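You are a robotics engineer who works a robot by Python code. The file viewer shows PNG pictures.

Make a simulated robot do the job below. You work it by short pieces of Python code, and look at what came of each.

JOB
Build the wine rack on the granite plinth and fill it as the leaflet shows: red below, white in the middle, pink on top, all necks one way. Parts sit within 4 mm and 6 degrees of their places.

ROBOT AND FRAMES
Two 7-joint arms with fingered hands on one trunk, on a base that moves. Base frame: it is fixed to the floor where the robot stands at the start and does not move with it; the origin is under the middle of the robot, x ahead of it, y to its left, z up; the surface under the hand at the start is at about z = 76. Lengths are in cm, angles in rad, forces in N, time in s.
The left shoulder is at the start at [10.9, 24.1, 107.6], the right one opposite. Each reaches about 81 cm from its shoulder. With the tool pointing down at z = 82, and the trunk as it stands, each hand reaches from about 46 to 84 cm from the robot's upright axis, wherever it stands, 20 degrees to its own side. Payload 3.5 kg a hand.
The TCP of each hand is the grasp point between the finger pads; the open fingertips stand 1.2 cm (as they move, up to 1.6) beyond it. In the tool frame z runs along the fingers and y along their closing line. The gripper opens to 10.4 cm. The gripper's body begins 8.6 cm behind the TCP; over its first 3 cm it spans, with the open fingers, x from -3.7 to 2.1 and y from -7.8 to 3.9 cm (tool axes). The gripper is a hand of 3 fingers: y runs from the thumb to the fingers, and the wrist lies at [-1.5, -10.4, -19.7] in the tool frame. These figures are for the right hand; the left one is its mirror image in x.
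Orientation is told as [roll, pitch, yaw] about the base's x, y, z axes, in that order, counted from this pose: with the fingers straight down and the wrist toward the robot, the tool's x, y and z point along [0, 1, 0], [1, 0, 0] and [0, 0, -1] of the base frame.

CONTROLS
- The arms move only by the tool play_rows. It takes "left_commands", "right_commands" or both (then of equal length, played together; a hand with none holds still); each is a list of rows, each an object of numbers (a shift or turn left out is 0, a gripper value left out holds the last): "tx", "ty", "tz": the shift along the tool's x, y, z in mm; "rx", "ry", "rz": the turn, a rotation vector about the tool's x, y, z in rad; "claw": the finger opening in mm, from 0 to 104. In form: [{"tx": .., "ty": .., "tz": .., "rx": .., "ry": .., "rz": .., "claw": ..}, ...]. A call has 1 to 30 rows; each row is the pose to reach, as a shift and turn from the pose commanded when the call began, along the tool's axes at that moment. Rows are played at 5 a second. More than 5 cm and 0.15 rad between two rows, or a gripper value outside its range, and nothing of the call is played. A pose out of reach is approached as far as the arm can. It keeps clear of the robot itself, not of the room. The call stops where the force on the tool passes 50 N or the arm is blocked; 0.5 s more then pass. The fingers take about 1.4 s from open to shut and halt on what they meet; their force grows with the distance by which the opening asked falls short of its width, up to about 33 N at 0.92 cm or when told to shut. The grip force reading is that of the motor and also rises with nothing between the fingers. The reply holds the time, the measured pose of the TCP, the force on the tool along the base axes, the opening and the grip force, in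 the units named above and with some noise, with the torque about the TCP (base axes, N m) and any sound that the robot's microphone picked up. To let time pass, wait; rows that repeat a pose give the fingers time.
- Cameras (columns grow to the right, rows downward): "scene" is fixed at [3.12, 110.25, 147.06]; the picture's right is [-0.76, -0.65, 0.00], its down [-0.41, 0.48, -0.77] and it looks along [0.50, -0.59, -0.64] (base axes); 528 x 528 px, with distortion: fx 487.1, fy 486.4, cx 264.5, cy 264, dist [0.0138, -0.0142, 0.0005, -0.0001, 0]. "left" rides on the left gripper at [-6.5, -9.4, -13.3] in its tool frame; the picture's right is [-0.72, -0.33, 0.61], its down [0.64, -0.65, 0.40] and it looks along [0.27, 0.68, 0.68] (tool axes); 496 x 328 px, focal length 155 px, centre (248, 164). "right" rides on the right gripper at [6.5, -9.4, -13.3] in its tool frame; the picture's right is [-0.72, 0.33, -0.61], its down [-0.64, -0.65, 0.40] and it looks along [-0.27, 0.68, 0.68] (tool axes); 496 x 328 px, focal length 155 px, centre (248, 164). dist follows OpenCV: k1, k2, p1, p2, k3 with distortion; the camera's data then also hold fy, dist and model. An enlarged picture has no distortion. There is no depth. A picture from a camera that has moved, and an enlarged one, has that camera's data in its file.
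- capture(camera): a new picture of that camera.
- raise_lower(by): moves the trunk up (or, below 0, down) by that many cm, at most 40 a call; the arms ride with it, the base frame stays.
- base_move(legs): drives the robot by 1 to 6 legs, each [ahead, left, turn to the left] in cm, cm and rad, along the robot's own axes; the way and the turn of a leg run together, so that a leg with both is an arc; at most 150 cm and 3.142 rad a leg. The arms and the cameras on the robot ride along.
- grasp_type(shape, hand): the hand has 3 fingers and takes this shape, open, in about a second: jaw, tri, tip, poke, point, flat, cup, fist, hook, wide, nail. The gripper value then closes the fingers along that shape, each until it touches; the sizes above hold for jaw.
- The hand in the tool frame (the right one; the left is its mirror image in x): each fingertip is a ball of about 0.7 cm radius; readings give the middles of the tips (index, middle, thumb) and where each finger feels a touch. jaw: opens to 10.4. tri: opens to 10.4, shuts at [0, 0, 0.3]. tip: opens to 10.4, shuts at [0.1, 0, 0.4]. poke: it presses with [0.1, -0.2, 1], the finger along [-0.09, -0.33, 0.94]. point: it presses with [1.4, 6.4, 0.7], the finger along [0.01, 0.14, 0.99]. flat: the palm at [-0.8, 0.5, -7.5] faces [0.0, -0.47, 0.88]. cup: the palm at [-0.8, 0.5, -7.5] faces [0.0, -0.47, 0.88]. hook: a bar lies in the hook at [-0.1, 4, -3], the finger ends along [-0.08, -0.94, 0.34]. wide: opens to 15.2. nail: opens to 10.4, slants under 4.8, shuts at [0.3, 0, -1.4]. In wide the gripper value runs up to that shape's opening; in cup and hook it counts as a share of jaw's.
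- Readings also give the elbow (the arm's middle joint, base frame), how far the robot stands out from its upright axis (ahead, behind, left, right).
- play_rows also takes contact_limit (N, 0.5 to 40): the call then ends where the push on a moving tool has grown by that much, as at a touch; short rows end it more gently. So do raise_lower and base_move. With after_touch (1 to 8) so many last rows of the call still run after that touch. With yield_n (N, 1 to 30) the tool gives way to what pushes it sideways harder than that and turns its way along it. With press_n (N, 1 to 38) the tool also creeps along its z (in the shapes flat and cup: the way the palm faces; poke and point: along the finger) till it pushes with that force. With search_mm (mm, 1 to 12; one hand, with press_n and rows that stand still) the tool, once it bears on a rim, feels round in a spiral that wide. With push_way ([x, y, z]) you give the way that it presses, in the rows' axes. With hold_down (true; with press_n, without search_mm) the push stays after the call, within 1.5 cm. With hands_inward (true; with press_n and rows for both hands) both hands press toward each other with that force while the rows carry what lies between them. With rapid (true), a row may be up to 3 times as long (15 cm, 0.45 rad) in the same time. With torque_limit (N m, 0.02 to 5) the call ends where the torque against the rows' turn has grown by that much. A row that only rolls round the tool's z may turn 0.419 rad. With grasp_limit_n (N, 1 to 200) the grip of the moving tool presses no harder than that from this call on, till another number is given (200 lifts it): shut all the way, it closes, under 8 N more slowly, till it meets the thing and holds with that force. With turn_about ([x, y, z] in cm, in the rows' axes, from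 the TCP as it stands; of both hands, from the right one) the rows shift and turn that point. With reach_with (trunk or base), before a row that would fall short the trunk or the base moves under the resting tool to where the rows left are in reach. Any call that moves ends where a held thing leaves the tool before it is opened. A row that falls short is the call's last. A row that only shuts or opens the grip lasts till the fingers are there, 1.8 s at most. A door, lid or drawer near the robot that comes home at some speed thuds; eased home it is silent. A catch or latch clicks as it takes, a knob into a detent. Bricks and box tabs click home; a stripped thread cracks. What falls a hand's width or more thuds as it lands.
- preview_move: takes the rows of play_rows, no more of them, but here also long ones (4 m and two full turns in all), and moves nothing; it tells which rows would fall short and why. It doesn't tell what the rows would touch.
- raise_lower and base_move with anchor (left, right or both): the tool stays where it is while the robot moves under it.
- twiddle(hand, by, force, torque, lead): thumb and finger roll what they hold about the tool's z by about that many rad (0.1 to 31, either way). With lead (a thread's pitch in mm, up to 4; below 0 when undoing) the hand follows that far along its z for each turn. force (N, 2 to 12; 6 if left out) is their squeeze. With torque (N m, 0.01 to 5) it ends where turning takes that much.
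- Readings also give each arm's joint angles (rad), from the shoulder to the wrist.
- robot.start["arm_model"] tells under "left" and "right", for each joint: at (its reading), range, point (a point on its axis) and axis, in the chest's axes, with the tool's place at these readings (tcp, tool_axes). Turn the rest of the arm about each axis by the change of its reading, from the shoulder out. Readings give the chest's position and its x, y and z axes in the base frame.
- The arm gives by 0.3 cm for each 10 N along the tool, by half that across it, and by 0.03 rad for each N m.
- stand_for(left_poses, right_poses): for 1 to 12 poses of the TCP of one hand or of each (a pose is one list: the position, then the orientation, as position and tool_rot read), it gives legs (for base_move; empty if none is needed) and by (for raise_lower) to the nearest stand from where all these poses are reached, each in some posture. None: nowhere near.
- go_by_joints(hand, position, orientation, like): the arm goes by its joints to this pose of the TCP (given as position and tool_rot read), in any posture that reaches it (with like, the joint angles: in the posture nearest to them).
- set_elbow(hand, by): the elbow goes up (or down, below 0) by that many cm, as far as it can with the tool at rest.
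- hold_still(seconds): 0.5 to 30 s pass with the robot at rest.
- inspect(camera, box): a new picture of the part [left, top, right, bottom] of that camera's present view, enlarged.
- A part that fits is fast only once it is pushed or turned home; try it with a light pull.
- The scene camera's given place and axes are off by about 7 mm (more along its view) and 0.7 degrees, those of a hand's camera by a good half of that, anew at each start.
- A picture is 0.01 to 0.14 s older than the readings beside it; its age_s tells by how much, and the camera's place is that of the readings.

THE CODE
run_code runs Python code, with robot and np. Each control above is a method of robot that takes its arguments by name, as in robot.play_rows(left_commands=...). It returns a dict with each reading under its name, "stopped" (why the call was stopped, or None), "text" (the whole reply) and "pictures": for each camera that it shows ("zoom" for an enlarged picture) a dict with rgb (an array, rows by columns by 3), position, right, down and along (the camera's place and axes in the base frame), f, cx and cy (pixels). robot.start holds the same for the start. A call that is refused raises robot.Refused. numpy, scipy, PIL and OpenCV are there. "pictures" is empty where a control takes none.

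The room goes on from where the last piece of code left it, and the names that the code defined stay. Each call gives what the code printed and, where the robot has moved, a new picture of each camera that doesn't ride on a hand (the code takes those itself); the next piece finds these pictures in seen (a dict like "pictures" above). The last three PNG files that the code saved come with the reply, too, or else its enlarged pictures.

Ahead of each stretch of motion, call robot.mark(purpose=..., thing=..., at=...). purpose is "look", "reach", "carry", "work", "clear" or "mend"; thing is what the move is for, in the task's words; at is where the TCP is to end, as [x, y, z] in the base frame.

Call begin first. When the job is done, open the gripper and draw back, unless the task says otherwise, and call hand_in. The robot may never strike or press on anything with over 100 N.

Request:
begin()

```text
The code runs in /workdir/runs/start0.
clock: 0.0
left_position: [32.36, 46.56, 108.13]
left_tool_rot: [0.0, 0.001, -0.001]
left_contact_force: [0.5, -0.9, 0.3]
left_moment: [0.01, -0.02, 0.05]
left_grip_width: 10.34
left_grip_force: 0.1
left_shape: jaw
left_fingertips: [[-0.64, 5.85, 0.32], [1.23, 5.9, 0.41], [-0.02, -5.83, 0.19]]
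left_joint angles: [-0.096, 1.332, 1.443, 2.126, 1.695, -2.011, 0.353]
left_elbow: [9.81, 53.87, 103.45]
right_position: [45.14, 5.7, 106.7]
right_tool_rot: [0.0, 0.001, 0.001]
right_contact_force: [-0.4, 0.3, 0.1]
right_moment: [-0.01, -0.02, 0.0]
right_grip_width: 10.36
right_grip_force: 0.2
right_shape: jaw
right_fingertips: [[0.69, 5.75, 0.28], [-1.06, 5.88, 0.44], [-0.04, -5.88, 0.23]]
right_joint angles: [2.107, 0.012, -1.192, 1.761, -1.885, 1.984, -1.529]
right_elbow: [39.56, -21.72, 117.2]
trunk travel left (down, up): [-17.5, 57.9]
robot x, y, heading: [0.04, -0.17, -0.002]
stands out: [52.7, 24.0, 60.0, 30.2]
chest position: [8.91, 0.11, 108.16]
chest axes: [[0.9685, 0.0, -0.2489], [0.0, 1.0, 0.0], [0.2489, 0.0, 0.9685]]
at 0 s; pictures: scene
```

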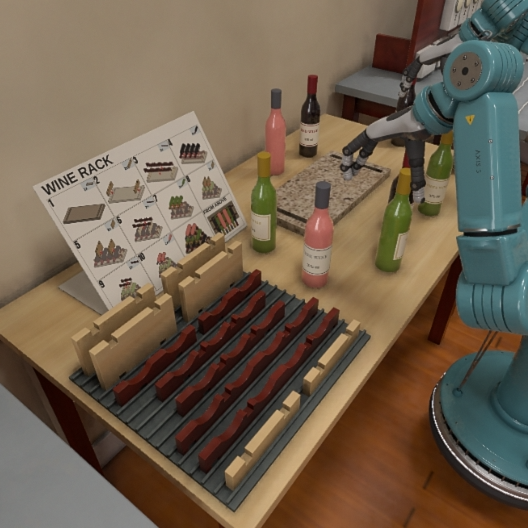

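```python
from PIL import Image
import os, json
print(robot.start.keys())
print(robot.start['text'][:3000])
def save(p,name):
    Image.fromarray(p['rgb']).save(name)
r=robot.inspect(camera='scene',box=[25,105,255,335])
print(r.keys(), {k:(v if k!='rgb' else v.shape) for k,v in r['pictures']['zoom'].items()})
save(r['pictures']['zoom'],'leaf.png')
r=robot.capture(camera='left'); save(r['pictures']['left'],'l.png')
r=robot.capture(camera='right'); save(r['pictures']['right'],'r.png')
```

```text
dict_keys(['stopped', 'text', 'clock', 'left_position', 'left_tool_rot', 'left_contact_force', 'left_moment', 'left_grip_width', 'left_grip_force', 'left_shape', 'left_fingertips', 'left_joint angles', 'left_elbow', 'right_position', 'right_tool_rot', 'right_contact_force', 'right_moment', 'right_grip_width', 'right_grip_force', 'right_shape', 'right_fingertips', 'right_joint angles', 'right_elbow', 'trunk travel left (down, up)', 'robot x, y, heading', 'stands out', 'chest position', 'chest axes', 'pictures', 'arm_model'])
clock: 0.0
left_position: [32.36, 46.56, 108.13]
left_tool_rot: [0.0, 0.001, -0.001]
left_contact_force: [0.5, -0.9, 0.3]
left_moment: [0.01, -0.02, 0.05]
left_grip_width: 10.34
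left_grip_force: 0.1
left_shape: jaw
left_fingertips: [[-0.64, 5.85, 0.32], [1.23, 5.9, 0.41], [-0.02, -5.83, 0.19]]
left_joint angles: [-0.096, 1.332, 1.443, 2.126, 1.695, -2.011, 0.353]
left_elbow: [9.81, 53.87, 103.45]
right_position: [45.14, 5.7, 106.7]
right_tool_rot: [0.0, 0.001, 0.001]
right_contact_force: [-0.4, 0.3, 0.1]
right_moment: [-0.01, -0.02, 0.0]
right_grip_width: 10.36
right_grip_force: 0.2
right_shape: jaw
right_fingertips: [[0.69, 5.75, 0.28], [-1.06, 5.88, 0.44], [-0.04, -5.88, 0.23]]
right_joint angles: [2.107, 0.012, -1.192, 1.761, -1.885, 1.984, -1.529]
right_elbow: [39.56, -21.72, 117.2]
trunk travel left (down, up): [-17.5, 57.9]
robot x, y, heading: [0.04, -0.17, -0.002]
stands out: [52.7, 24.0, 60.0, 30.2]
chest position: [8.91, 0.11, 108.16]
chest axes: [[0.9685, 0.0, -0.2489], [0.0, 1.0, 0.0], [0.2489, 0.0, 0.9685]]
dict_keys(['stopped', 'text', '2.29 times; it has an f, cx and cy of its own', 'pictures']) {'position': array([  3.12, 110.25, 147.06]), 'right': array([-0.7605, -0.6493,  0.    ]), 'down': array([-0.4125,  0.4831, -0.7723]), 'along': array([ 0.5015, -0.5873, -0.6353]), 'f': 1117.7, 'cx': 548.9, 'cy': 364.9, 'age_s': 0.046, 'rgb': (528, 528, 3)}
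at 0 s; pictures: leaf.png, l.png, r.png
```

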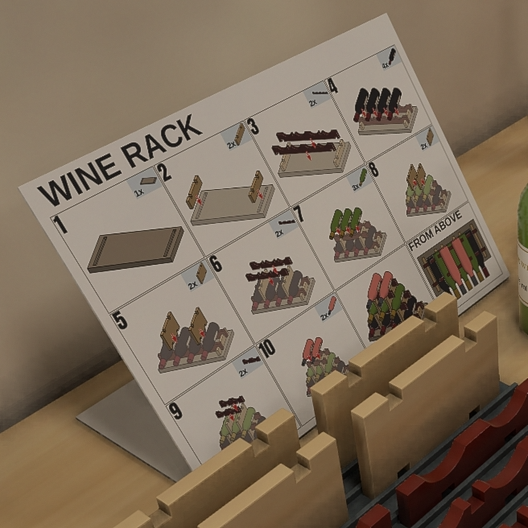

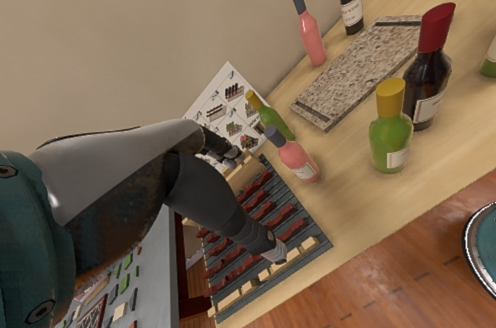

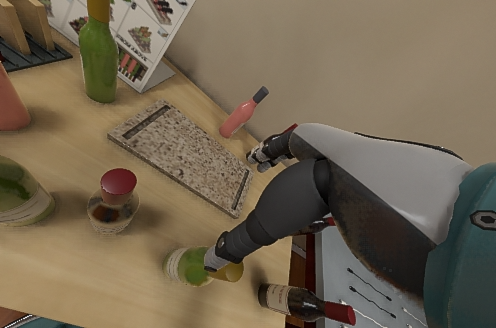

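```python
def zoom(box,name=None,cam='scene'):
    r=robot.inspect(camera=cam,box=list(box)); p=r['pictures']['zoom']
    if name: save(p,name)
    return p
Z={}
Z['a']=zoom([45,165,155,275],'a.png')
Z['b']=zoom([125,115,235,225],'b.png')
Z['c']=zoom([145,175,255,285],'c.png')
```

```text
at 0 s; pictures: a.png, b.png, c.png
```

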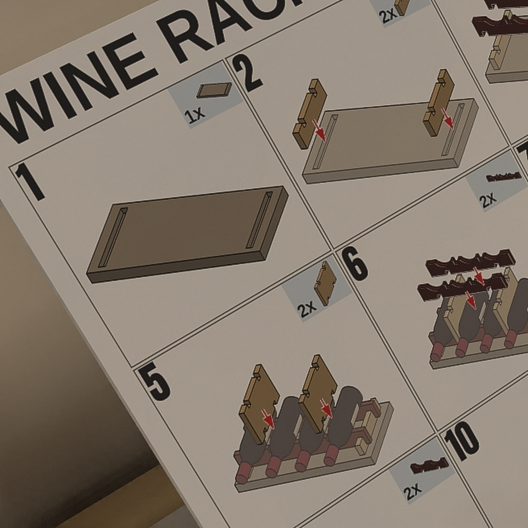

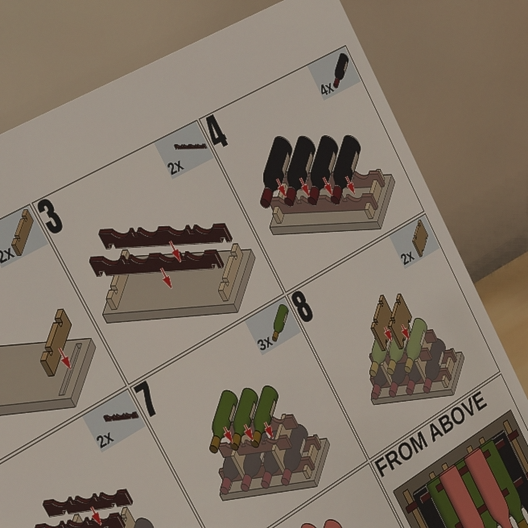

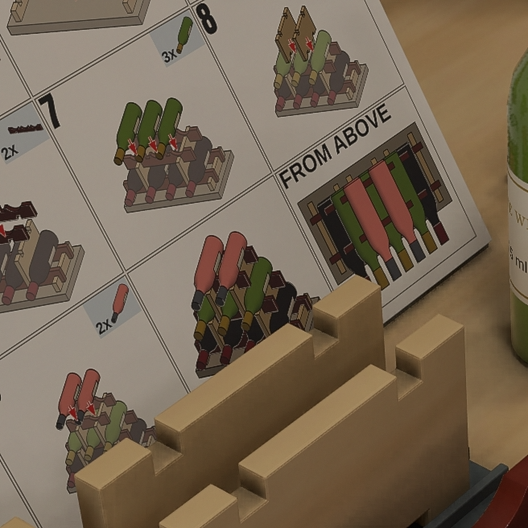

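```python
import cv2
def mosaic(box,scale=6,cam='scene',step=88):
    # stitched enlarged undistorted picture in the ideal pinhole picture plane
    x0,y0,x1,y1=box
    W=int((x1-x0)*scale);H=int((y1-y0)*scale)
    out=np.zeros((H,W,3),np.uint8)
    f0=487.1
    F=f0*scale; CX=(264.5-x0)*scale; CY=(264-y0)*scale
    st=step-6
    xs=list(range(x0,max(x0+1,x1-6),st)); ys=list(range(y0,max(y0+1,y1-6),st))
    for yy in ys:
        for xx in xs:
            xx=min(xx,528-step); yy2=min(yy,528-step)
            p=robot.inspect(camera=cam,box=[xx,yy2,xx+step,yy2+step])['pictures']['zoom']
            s=F/p['f']
            M=np.array([[s,0,CX-s*p['cx']],[0,s,CY-s*p['cy']]])
            w=cv2.warpAffine(p['rgb'],M,(W,H),flags=cv2.INTER_CUBIC)
            m=cv2.warpAffine(np.pad(np.ones((p['rgb'].shape[0]-8,p['rgb'].shape[1]-8),np.uint8),4),M,(W,H),flags=cv2.INTER_NEAREST)
            out[m>0]=w[m>0]
    return dict(rgb=out,position=p['position'],right=p['right'],down=p['down'],along=p['along'],f=F,cx=CX,cy=CY)
ML=mosaic([25,105,255,335])
save(ML,'ml.png')
print(ML['rgb'].shape)
```

```text
(1380, 1380, 3)
at 0 s; pictures: ml.png
```

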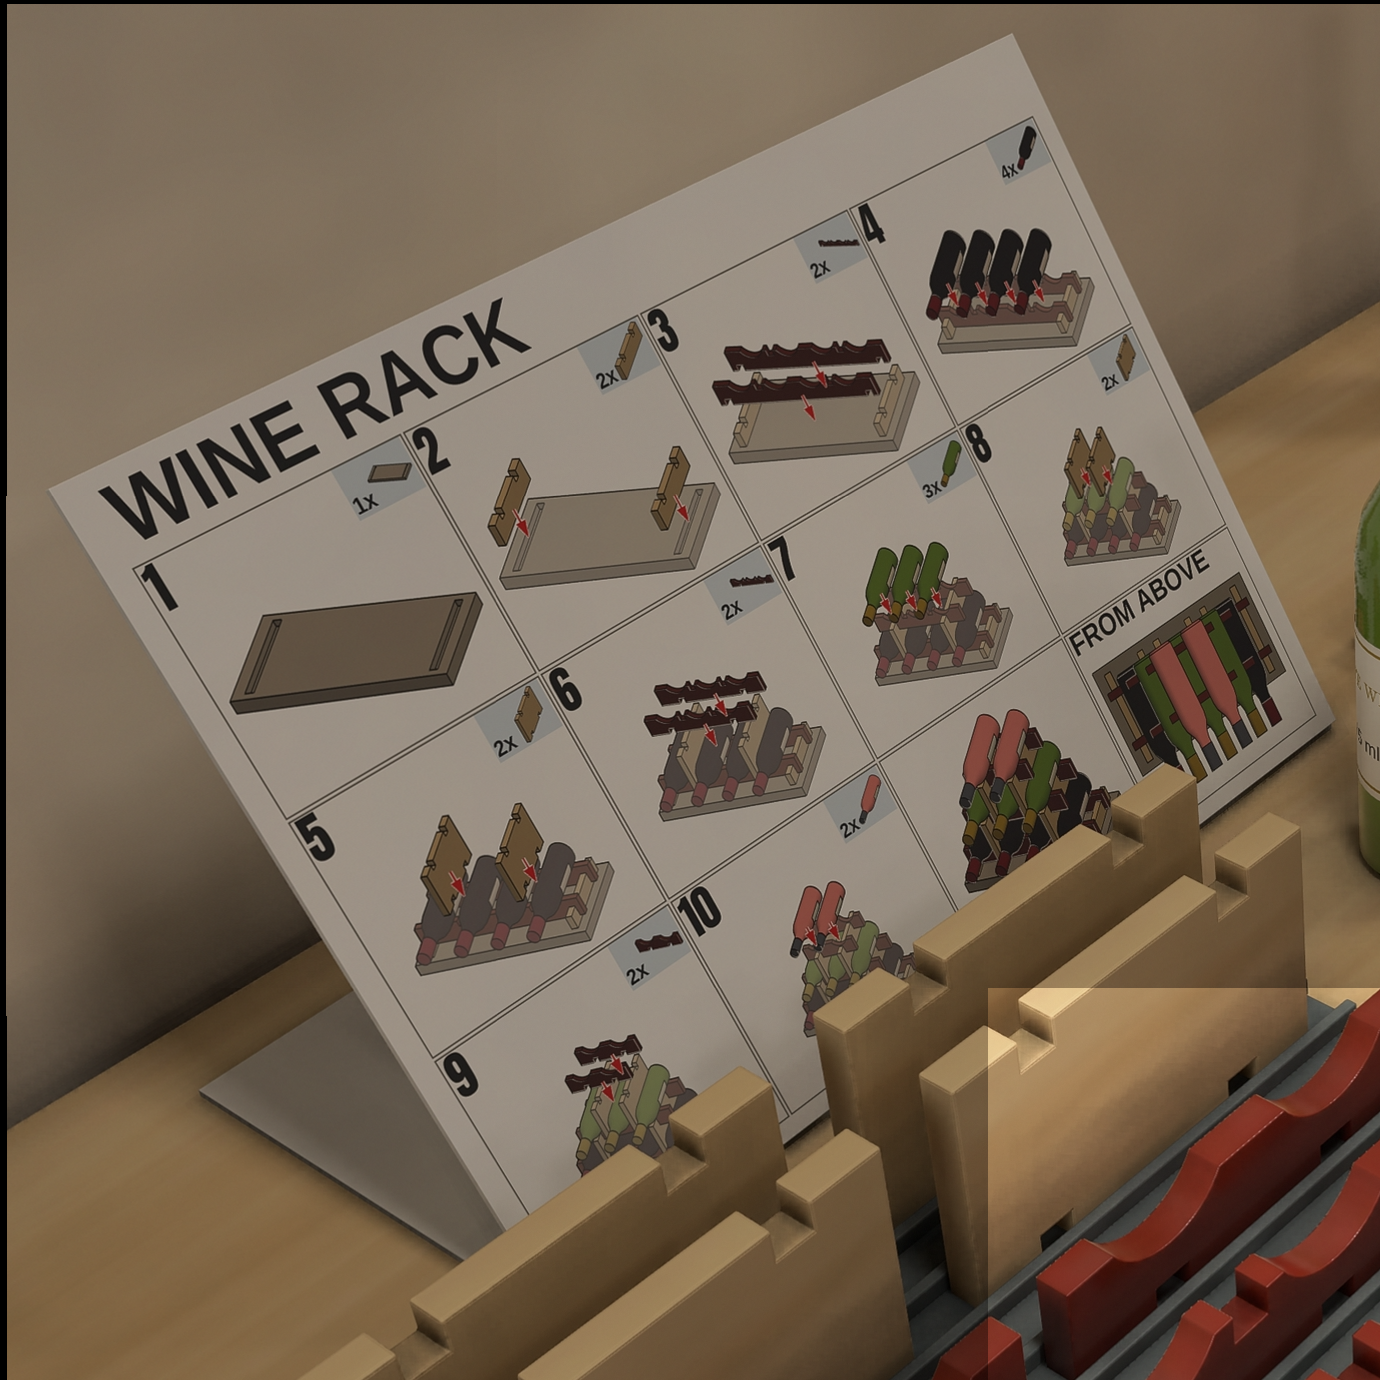

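```python
MT=mosaic([60,225,380,520],scale=5)
save(MT,'mt.png')
MP=mosaic([235,65,470,300],scale=6)
save(MP,'mp.png')
```

```text
at 0 s; pictures: mt.png, mp.png
```

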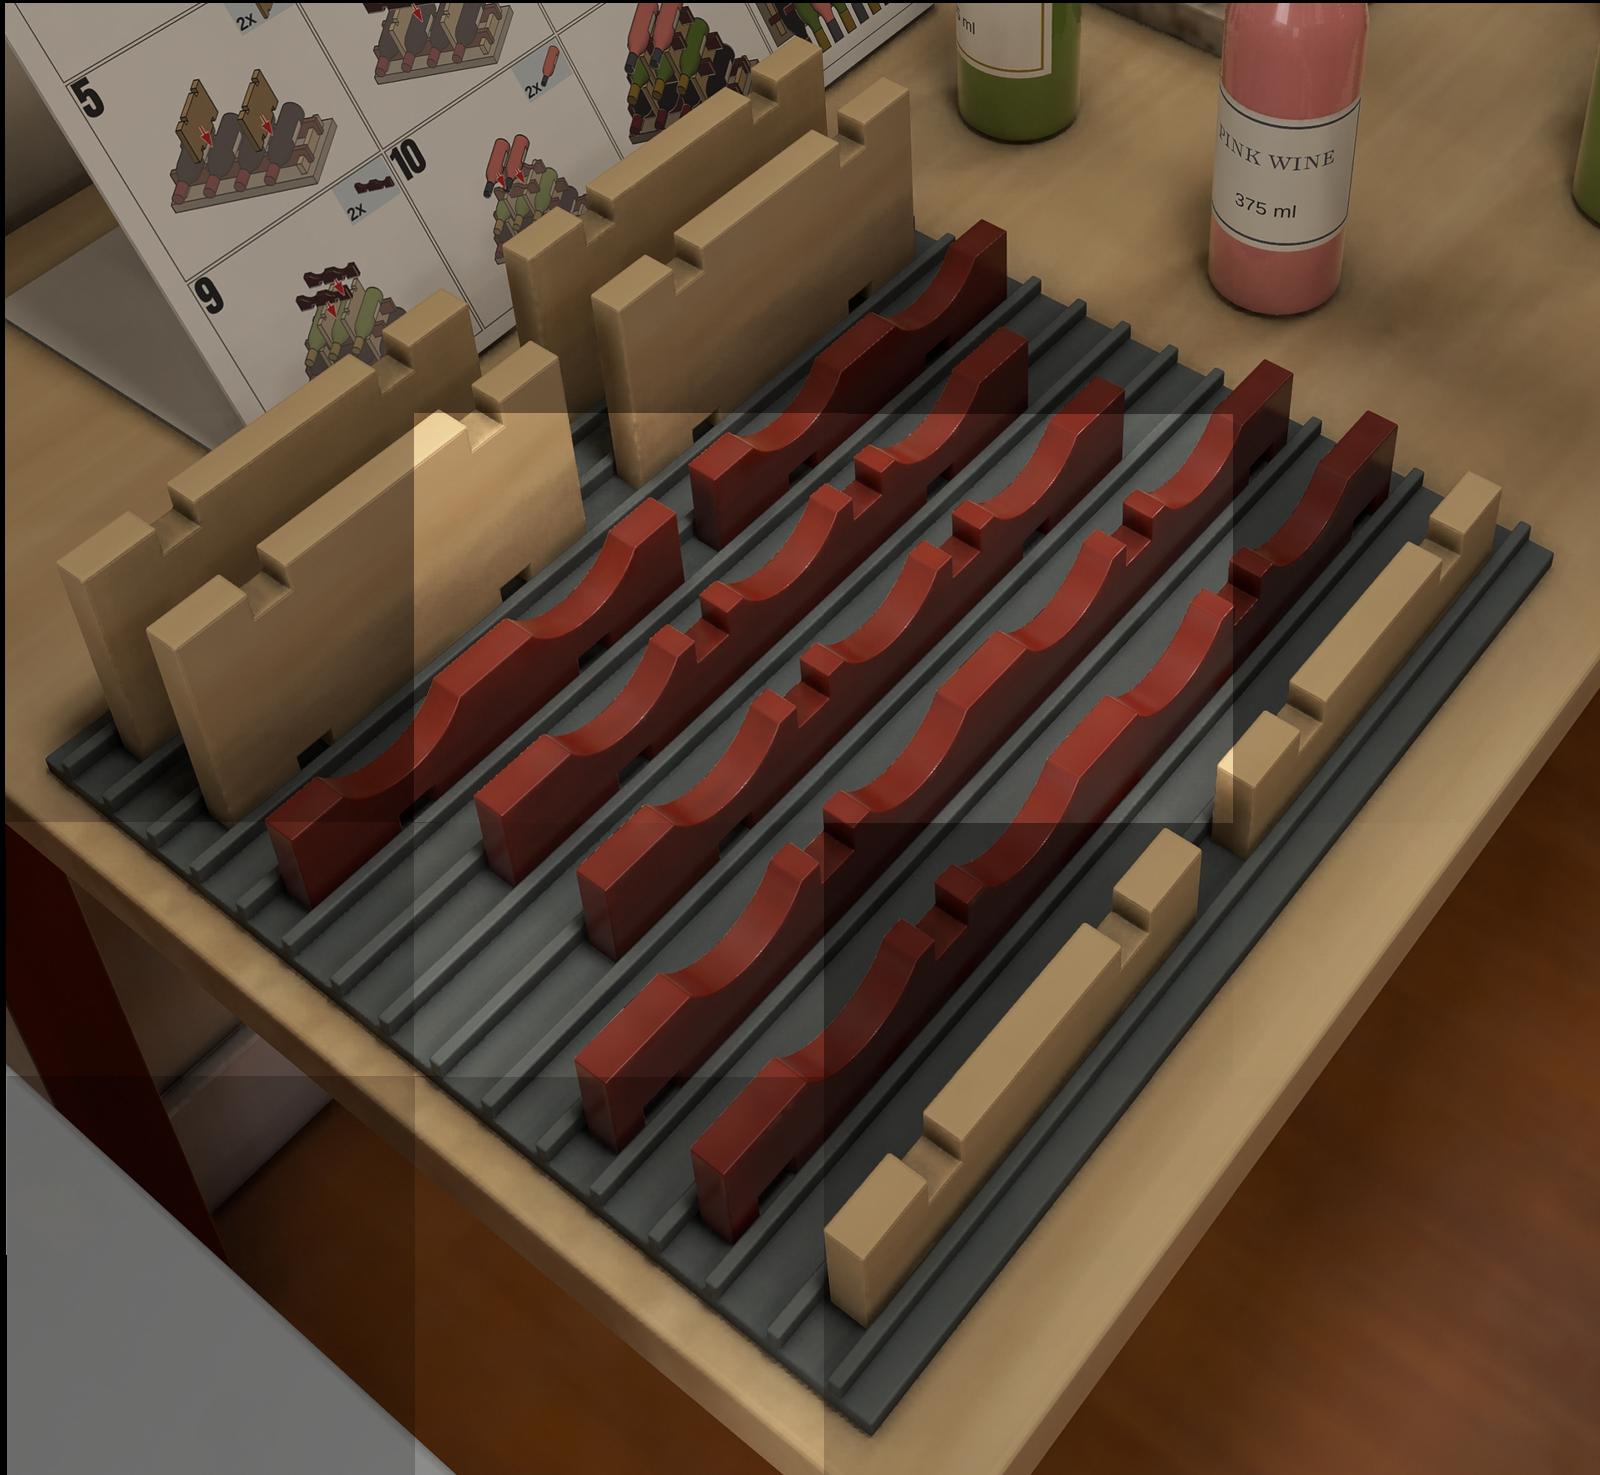

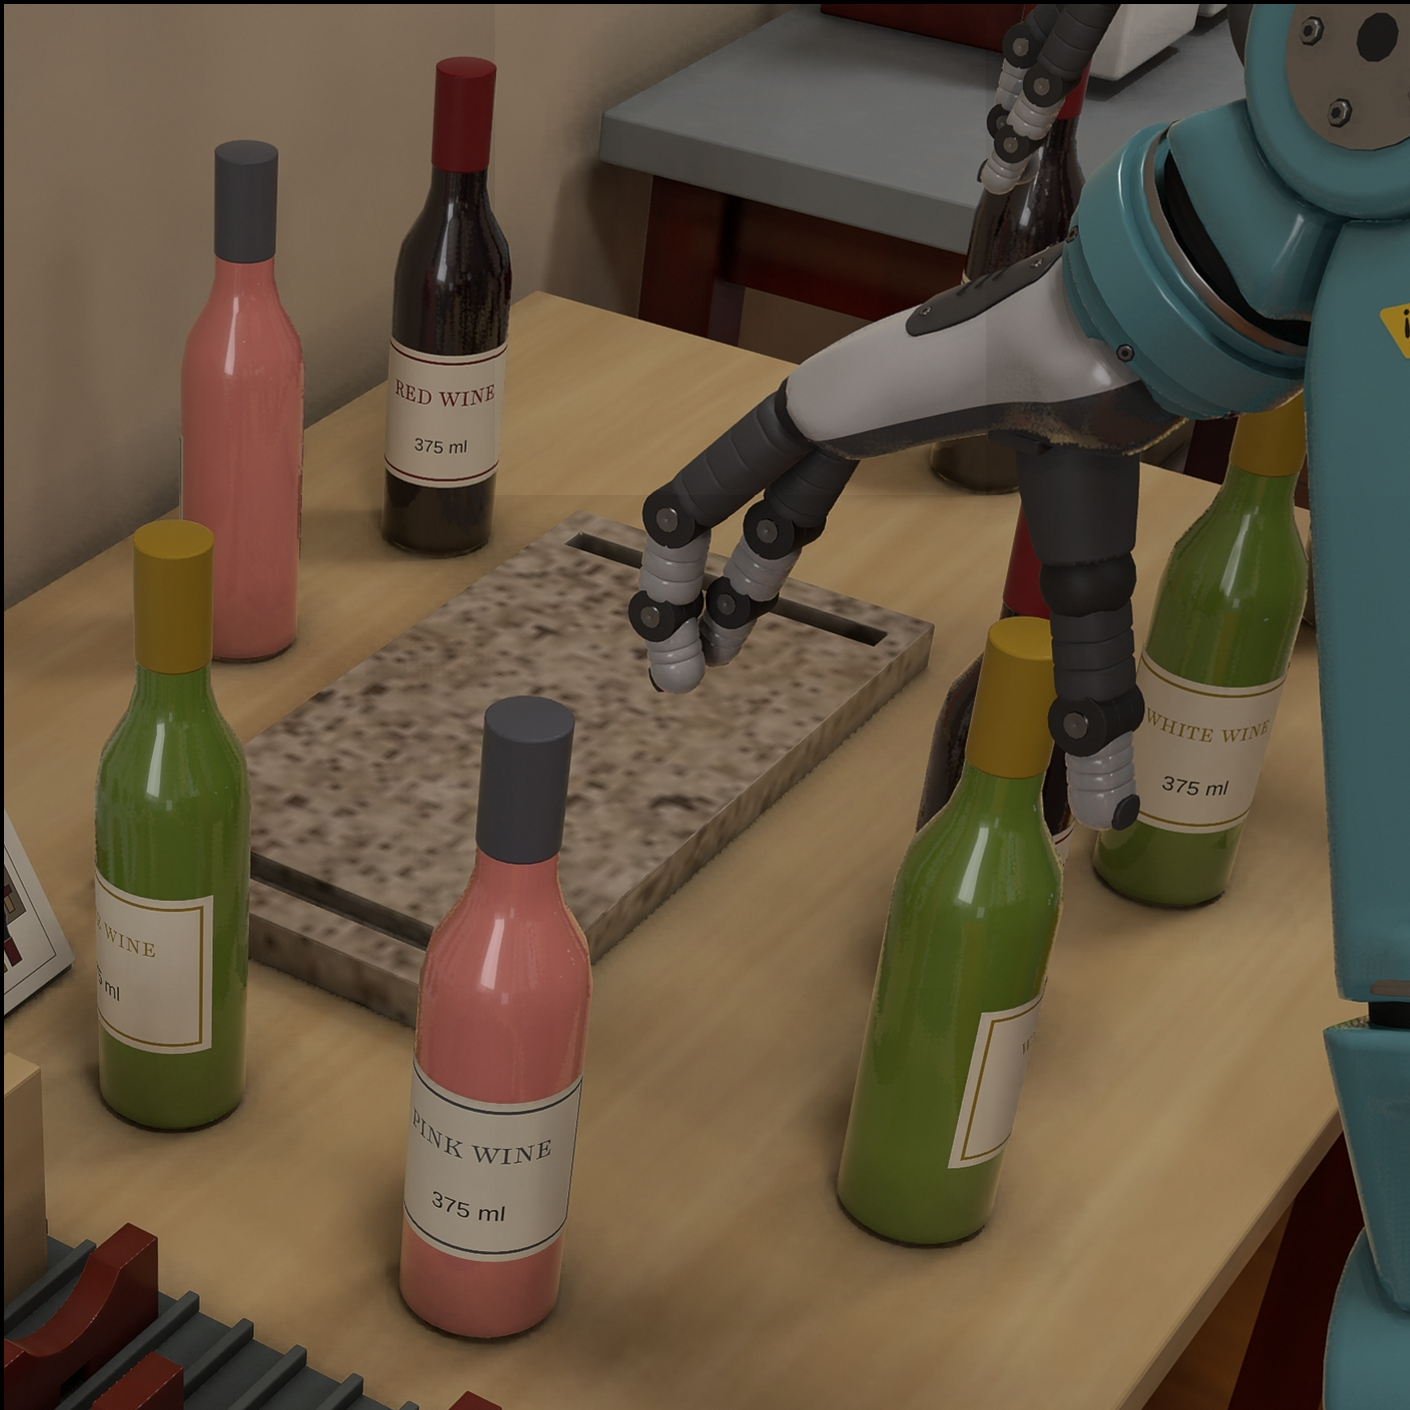

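```python
def hmosaic(cam,box=(0,0,496,328),scale=3):
    x0,y0,x1,y1=box
    W=int((x1-x0)*scale);H=int((y1-y0)*scale)
    out=np.zeros((H,W,3),np.uint8)
    F=155*scale; CX=(248-x0)*scale; CY=(164-y0)*scale
    sw=int(496/scale); sh=int(328/scale)
    nx=max(1,int(np.ceil((x1-x0-4)/(sw-4)))); ny=max(1,int(np.ceil((y1-y0-4)/(sh-4))))
    for j in range(ny):
        for i in range(nx):
            xx=int(x0+ (i*(x1-x0-sw)/(nx-1) if nx>1 else 0)); yy=int(y0+(j*(y1-y0-sh)/(ny-1) if ny>1 else 0))
            xx=max(0,min(xx,496-sw)); yy=max(0,min(yy,328-sh))
            p=robot.inspect(camera=cam,box=[xx,yy,xx+sw,yy+sh])['pictures']['zoom']
            s=F/p['f']
            M=np.array([[s,0,CX-s*p['cx']],[0,s,CY-s*p['cy']]])
            w=cv2.warpAffine(p['rgb'],M,(W,H),flags=cv2.INTER_CUBIC)
            m=cv2.warpAffine(np.pad(np.ones((p['rgb'].shape[0]-4,p['rgb'].shape[1]-4),np.uint8),2),M,(W,H),flags=cv2.INTER_NEAREST)
            out[m>0]=w[m>0]
    return dict(rgb=out,position=p['position'],right=p['right'],down=p['down'],along=p['along'],f=F,cx=CX,cy=CY)
HL0=hmosaic('left'); HR0=hmosaic('right')
save(HL0,'hl0.png'); save(HR0,'hr0.png')
for h in (HL0,HR0): print({k:v for k,v in h.items() if k!='rgb'})
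print(robot.start['arm_model'])
```

```text
{'position': array([ 23.03,  40.02, 121.35]), 'right': array([-0.326 , -0.7196, -0.6131]), 'down': array([-0.6513,  0.641 , -0.4061]), 'along': array([ 0.6853,  0.267 , -0.6776]), 'f': 465, 'cx': 744, 'cy': 492}
{'position': array([ 35.68,  12.17, 120.  ]), 'right': array([ 0.3259, -0.7196,  0.6131]), 'down': array([-0.6532, -0.6403, -0.4043]), 'along': array([ 0.6834, -0.2687, -0.6787]), 'f': 465, 'cx': 744, 'cy': 492}
{'left': {'at': [-0.09529, 1.33204, 1.44339, 2.12581, 1.69454, -2.0101, 0.35273], 'range': [[-1.15192, 2.96706], [-0.40143, 2.56563], [-2.56563, 2.56563], [0.03491, 2.51327], [-2.86234, 2.86234], [-2.00713, 2.00713], [-3.00197, 3.00197]], 'point': [[2.0, 17.35, 0.0], [2.0, 24.05, 0.0], [1.8, 32.84, -2.13], [1.95, 54.03, -4.38], [3.98, 53.97, 4.76], [7.72, 48.05, 22.35], [12.02, 48.05, 18.92]], 'axis': [[0.0, -1.0, 0.0], [0.9955, 0.0, -0.0952], [0.0225, -0.9716, 0.2354], [0.9756, -0.03, -0.2173], [-0.1973, 0.3126, -0.9292], [-0.2155, -0.9384, -0.27], [-0.7817, 0.0, 0.6237]], 'slides': [False, False, False, False, False, False, False], 'tcp': [22.74, 46.54, 5.85], 'tool_axes': [[0.0, 1.0, 0.0], [0.9685, 0.0, 0.2489], [0.2489, 0.0, -0.9685]]}, 'right': {'at': [2.10661, 0.01309, -1.19241, 1.76086, -1.88478, 1.98461, -1.52978], 'range': [[-1.15192, 2.96706], [-0.40143, 2.56563], [-2.56563, 2.56563], [0.03491, 2.51327], [-2.86234, 2.86234], [-2.00713, 2.00713], [-3.00197, 3.00197]], 'point': [[2.0, -17.35, 0.0], [2.0, -24.05, 0.0], [9.78, -24.17, 4.62], [27.42, -21.78, 16.33], [26.74, -13.16, 19.92], [20.36, 4.16, 24.11], [24.65, 4.16, 20.68]], 'axis': [[0.0, -1.0, 0.0], [0.5105, 0.0, -0.8599], [0.8598, -0.013, 0.5105], [-0.4785, -0.3694, 0.7966], [-0.3374, 0.9149, 0.2216], [-0.6233, -0.0407, -0.781], [0.7816, -0.0002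, -0.6238]], 'slides': [False, False, False, False, False, False, False], 'tcp': [35.38, 5.67, 7.61], 'tool_axes': [[0.0004, 1.0, 0.0001], [0.9685, -0.0004, 0.2488], [0.2488, 0.0, -0.9685]]}}
at 0 s; pictures: hl0.png, hr0.png
```

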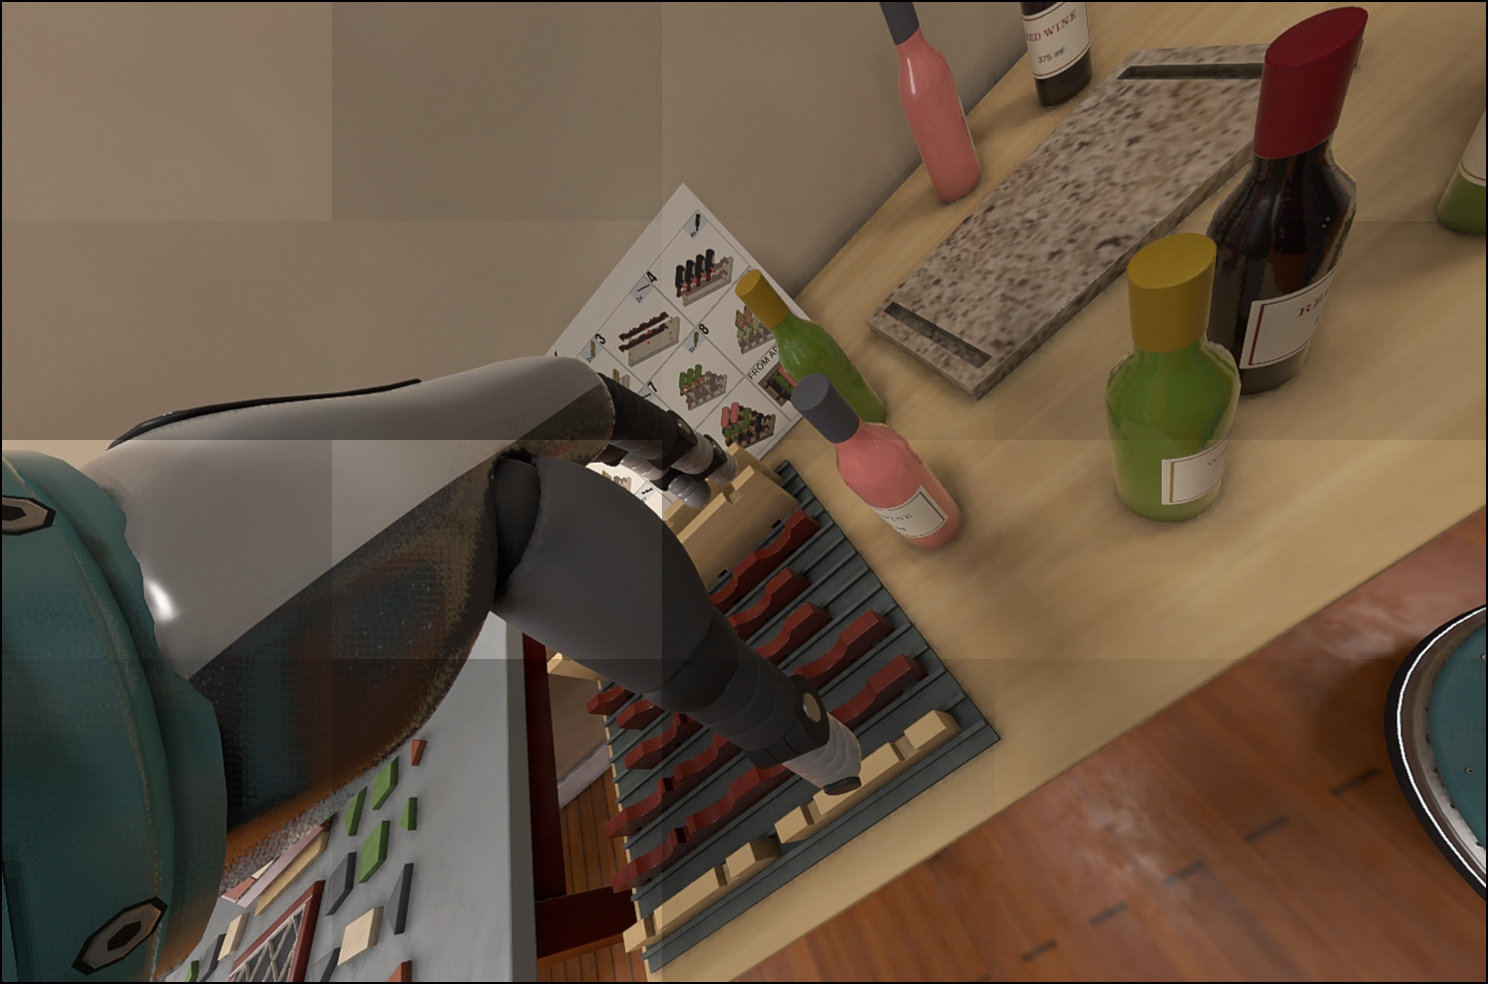

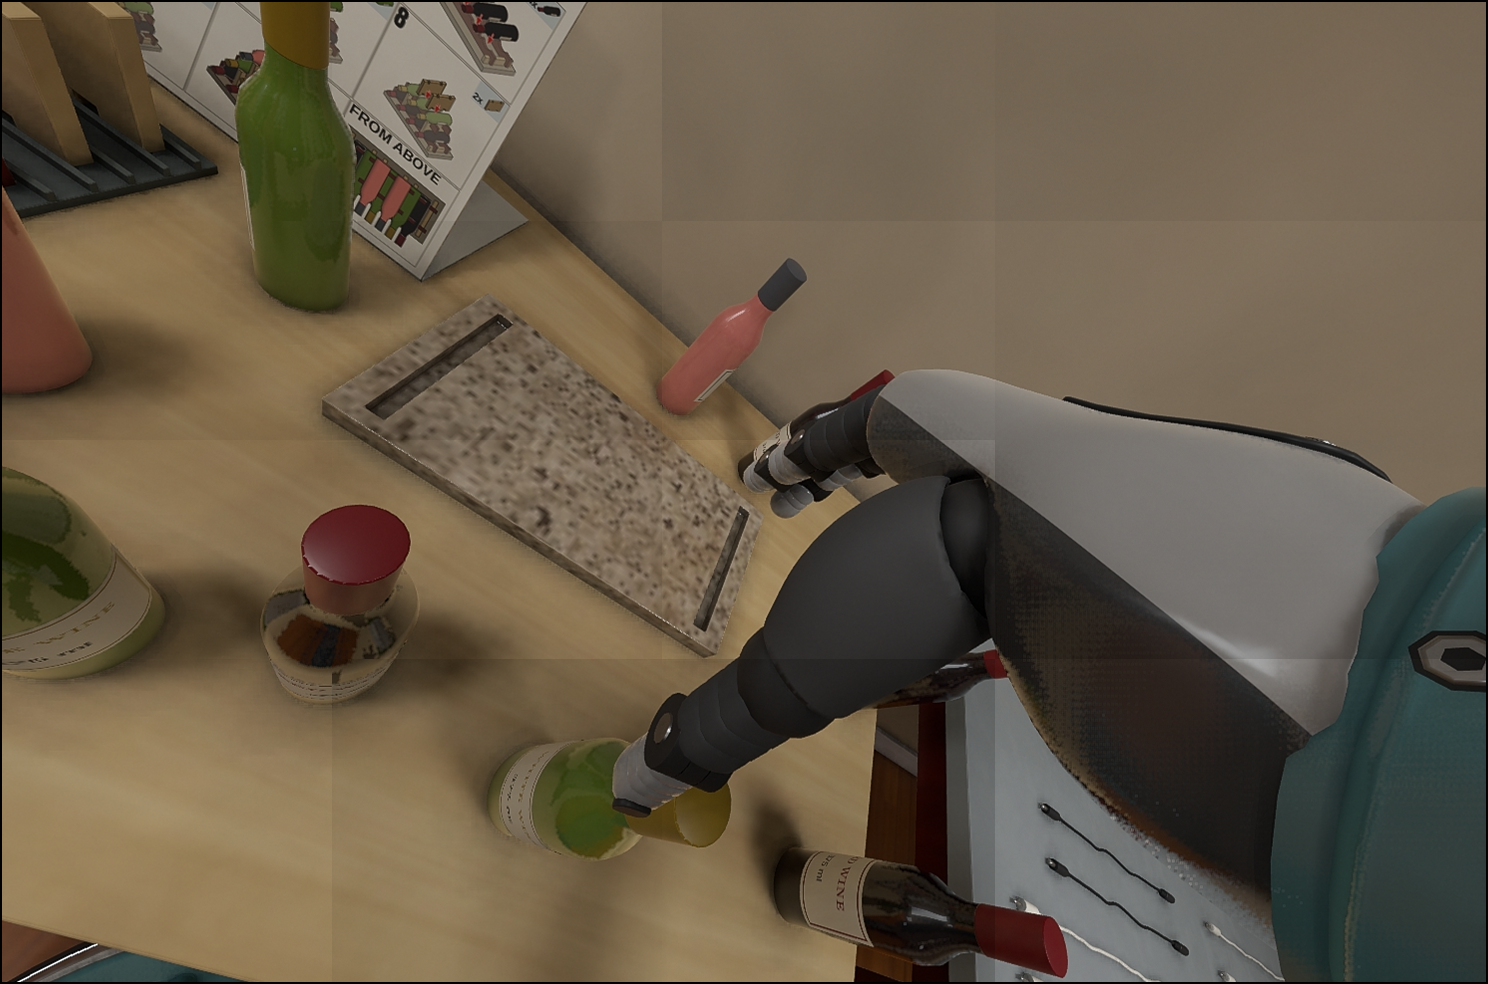

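```python
np.set_printoptions(precision=2,suppress=True,linewidth=160)
def ray(p,u,v):
    d=np.array(p['along'])+np.array(p['right'])*(u-p['cx'])/p['f']+np.array(p['down'])*(v-p['cy'])/p['f']
    return np.array(p['position'],float),d/np.linalg.norm(d)
def onz(p,u,v,z):
    o,d=ray(p,u,v); return o+d*(z-o[2])/d[2]
def tri(*obs):
    A=np.zeros((3,3));b=np.zeros(3);rs=[]
    for p,u,v in obs:
        o,d=ray(p,u,v);M=np.eye(3)-np.outer(d,d);A+=M;b+=M@o;rs.append((o,M))
    x=np.linalg.solve(A,b)
    return x,np.array([np.linalg.norm(M@(x-o)) for o,M in rs])
def proj(p,X):
    X=np.asarray(X,float)-p['position']
    z=X@p['along']
    return np.stack([p['cx']+p['f']*(X@p['right'])/z,p['cy']+p['f']*(X@p['down'])/z],-1)
print('plinth far-right top',tri((MP,582,511),(HL0,1137,49),(HR0,762,516)))
print('plinth near-right top',tri((MP,934,625),(HR0,710,650)))
print('plinth near-left top',tri((HL0,976,388),(HR0,323,398)))
print('plinth far-left top',tri((HL0,866,320),(HR0,486,294)))
print('slot R far outer',tri((MP,581,533),(HL0,1128,66),(HR0,748,511)))
print('slot R near outer',tri((MP,888,632),(HR0,705,632)))
print('slot L near outer',tri((HL0,978,368),(HR0,365,407)))
print('slot L far outer',tri((HL0,883,309),(HR0,499,314)))
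print('tray far-right',tri((HL0,786,459),(HR0,217,168)))
print('tray near-right',tri((HL0,999,737),(MT,1553,555)))
print('pink far cap',tri((MP,246,153),(HR0,795,269)))
print('pink near cap',tri((MP,529,718),(HL0,810,393)))
print('white L cap',tri((MP,173,538),(HL0,748,284)))
print('white near cap',tri((MP,1026,638),(HL0,1172,259)))
print('red near cap',tri((HL0,1316,40),(HR0,356,544)))
print('red far cap',onz(MP,466,68,100))
for n,(u,v) in dict(nl=(873,1430),fl=(46,760),nr=(1553,555)).items(): print(n,onz(MT,u,v,76.5))
```

```text
plinth far-right top (array([76.28, -8.25, 79.2 ]), array([0.62, 0.91, 0.56]))
plinth near-right top (array([56.6 , -8.31, 79.33]), array([0.22, 0.22]))
plinth near-left top (array([53.19, 29.42, 81.14]), array([0.04, 0.04]))
plinth far-left top (array([71.67, 30.74, 81.27]), array([0.21, 0.21]))
slot R far outer (array([74.94, -6.  , 79.38]), array([0.55, 0.87, 0.46]))
slot R near outer (array([58.3 , -7.26, 78.72]), array([0.32, 0.32]))
slot L near outer (array([54.92, 27.7 , 80.8 ]), array([0.17, 0.17]))
slot L far outer (array([70.81, 28.56, 81.33]), array([0.27, 0.27]))
tray far-right (array([64.49, 49.23, 79.47]), array([0.22, 0.22]))
tray near-right (array([29.15, 47.82, 75.88]), array([0.07, 0.07]))
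pink far cap (array([ 84.48,  10.24, 100.42]), array([0.14, 0.14]))
pink near cap (array([47.64, 40.93, 99.71]), array([0.14, 0.14]))
white L cap (array([64.24, 38.97, 99.89]), array([0.22, 0.22]))
white near cap (array([38.6 , 24.38, 98.71]), array([0.05, 0.05]))
red near cap (array([ 40.76,  16.08, 101.35]), array([0.03, 0.03]))
red far cap [ 84.66  -6.46 100.  ]
nl [26.41 89.47 76.5 ]
fl [64.69 91.63 76.5 ]
nr [29.   48.36 76.5 ]
at 0 s; pictures: none, as the robot has not moved
```

```python
np.set_printoptions(precision=4)
for i in range(4):
    r=robot.capture(camera='left'); p=r['pictures']['left']; print(p['position'],p['right'],p['along'],p.get('age_s'))
print(r.keys()); print(r['text']); print(p.keys())
print([m for m in dir(robot) if not m.startswith('_')])
np.set_printoptions(precision=2)
# rectify leaflet
src=np.float32([[133,568],[1033,117],[1316,716],[1226,527]])
def crop(p,box,s=3,name='crop.png',grid=20,pts=None,lines=None,gain=1.0):
    x0,y0,x1,y1=[int(v) for v in box]
    M=np.array([[s,0,-x0*s],[0,s,-y0*s]],float)
    im=cv2.warpAffine(p['rgb'],M,(int((x1-x0)*s),int((y1-y0)*s)),flags=cv2.INTER_CUBIC)
    if gain!=1: im=np.clip(255*(im/255.)**(1/gain),0,255).astype(np.uint8)
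    if grid:
        for x in range((x0//grid+1)*grid,x1,grid):
            cv2.line(im,(int((x-x0)*s),0),(int((x-x0)*s),8),(0,255,255),1); cv2.putText(im,str(x),(int((x-x0)*s)-12,20),0,0.38,(0,255,255),1)
            for y in range((y0//grid+1)*grid,y1,grid): cv2.circle(im,(int((x-x0)*s),int((y-y0)*s)),1,(0,255,255),-1)
        for y in range((y0//grid+1)*grid,y1,grid):
            cv2.line(im,(0,int((y-y0)*s)),(8,int((y-y0)*s)),(0,255,255),1); cv2.putText(im,str(y),(10,int((y-y0)*s)+4),0,0.38,(0,255,255),1)
    if lines is not None:
        for a,b in lines:
            cv2.line(im,(int((a[0]-x0)*s*16),int((a[1]-y0)*s*16)),(int((b[0]-x0)*s*16),int((b[1]-y0)*s*16)),(0,255,0),1,cv2.LINE_AA,4)
    if pts is not None:
        for a in pts: cv2.circle(im,(int((a[0]-x0)*s*16),int((a[1]-y0)*s*16)),48,(0,255,0),1,cv2.LINE_AA,4)
    if name: Image.fromarray(im).save(name)
    return im
src=np.float32([[1066,636],[1227,528],[1316,716],[1168,832]])
Hh=cv2.getPerspectiveTransform(np.float32([[133,568],[1033,117],[1316,716],[436,1057]]),np.float32([[0,0],[2400,0],[2400,1650],[0,1100]]))
w=cv2.warpPerspective(ML['rgb'],Hh,(2450,1700),flags=cv2.INTER_CUBIC)
w=np.clip(255*(w/255.)**0.6,0,255).astype(np.uint8)
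Image.fromarray(w).resize((1715,1190)).save('rect.png')
Image.fromarray(cv2.resize(w[1050:1700,1750:2450],None,fx=2,fy=2,interpolation=cv2.INTER_CUBIC)).save('rect2.png')
```

```text
[ 23.03  40.02 121.35] [-0.326  -0.7196 -0.6131] [ 0.6853  0.267  -0.6776] 0.04
[ 23.03  40.02 121.35] [-0.326  -0.7196 -0.6131] [ 0.6853  0.267  -0.6776] 0.04
[ 23.03  40.02 121.35] [-0.326  -0.7196 -0.6131] [ 0.6853  0.267  -0.6776] 0.04
[ 23.03  40.02 121.35] [-0.326  -0.7196 -0.6131] [ 0.6853  0.267  -0.6776] 0.04
dict_keys(['stopped', 'text', 'taken', 'pictures'])
taken
dict_keys(['position', 'right', 'down', 'along', 'f', 'cx', 'cy', 'age_s', 'rgb'])
['Refused', 'start']
at 0 s; pictures: rect.png, rect2.png
```

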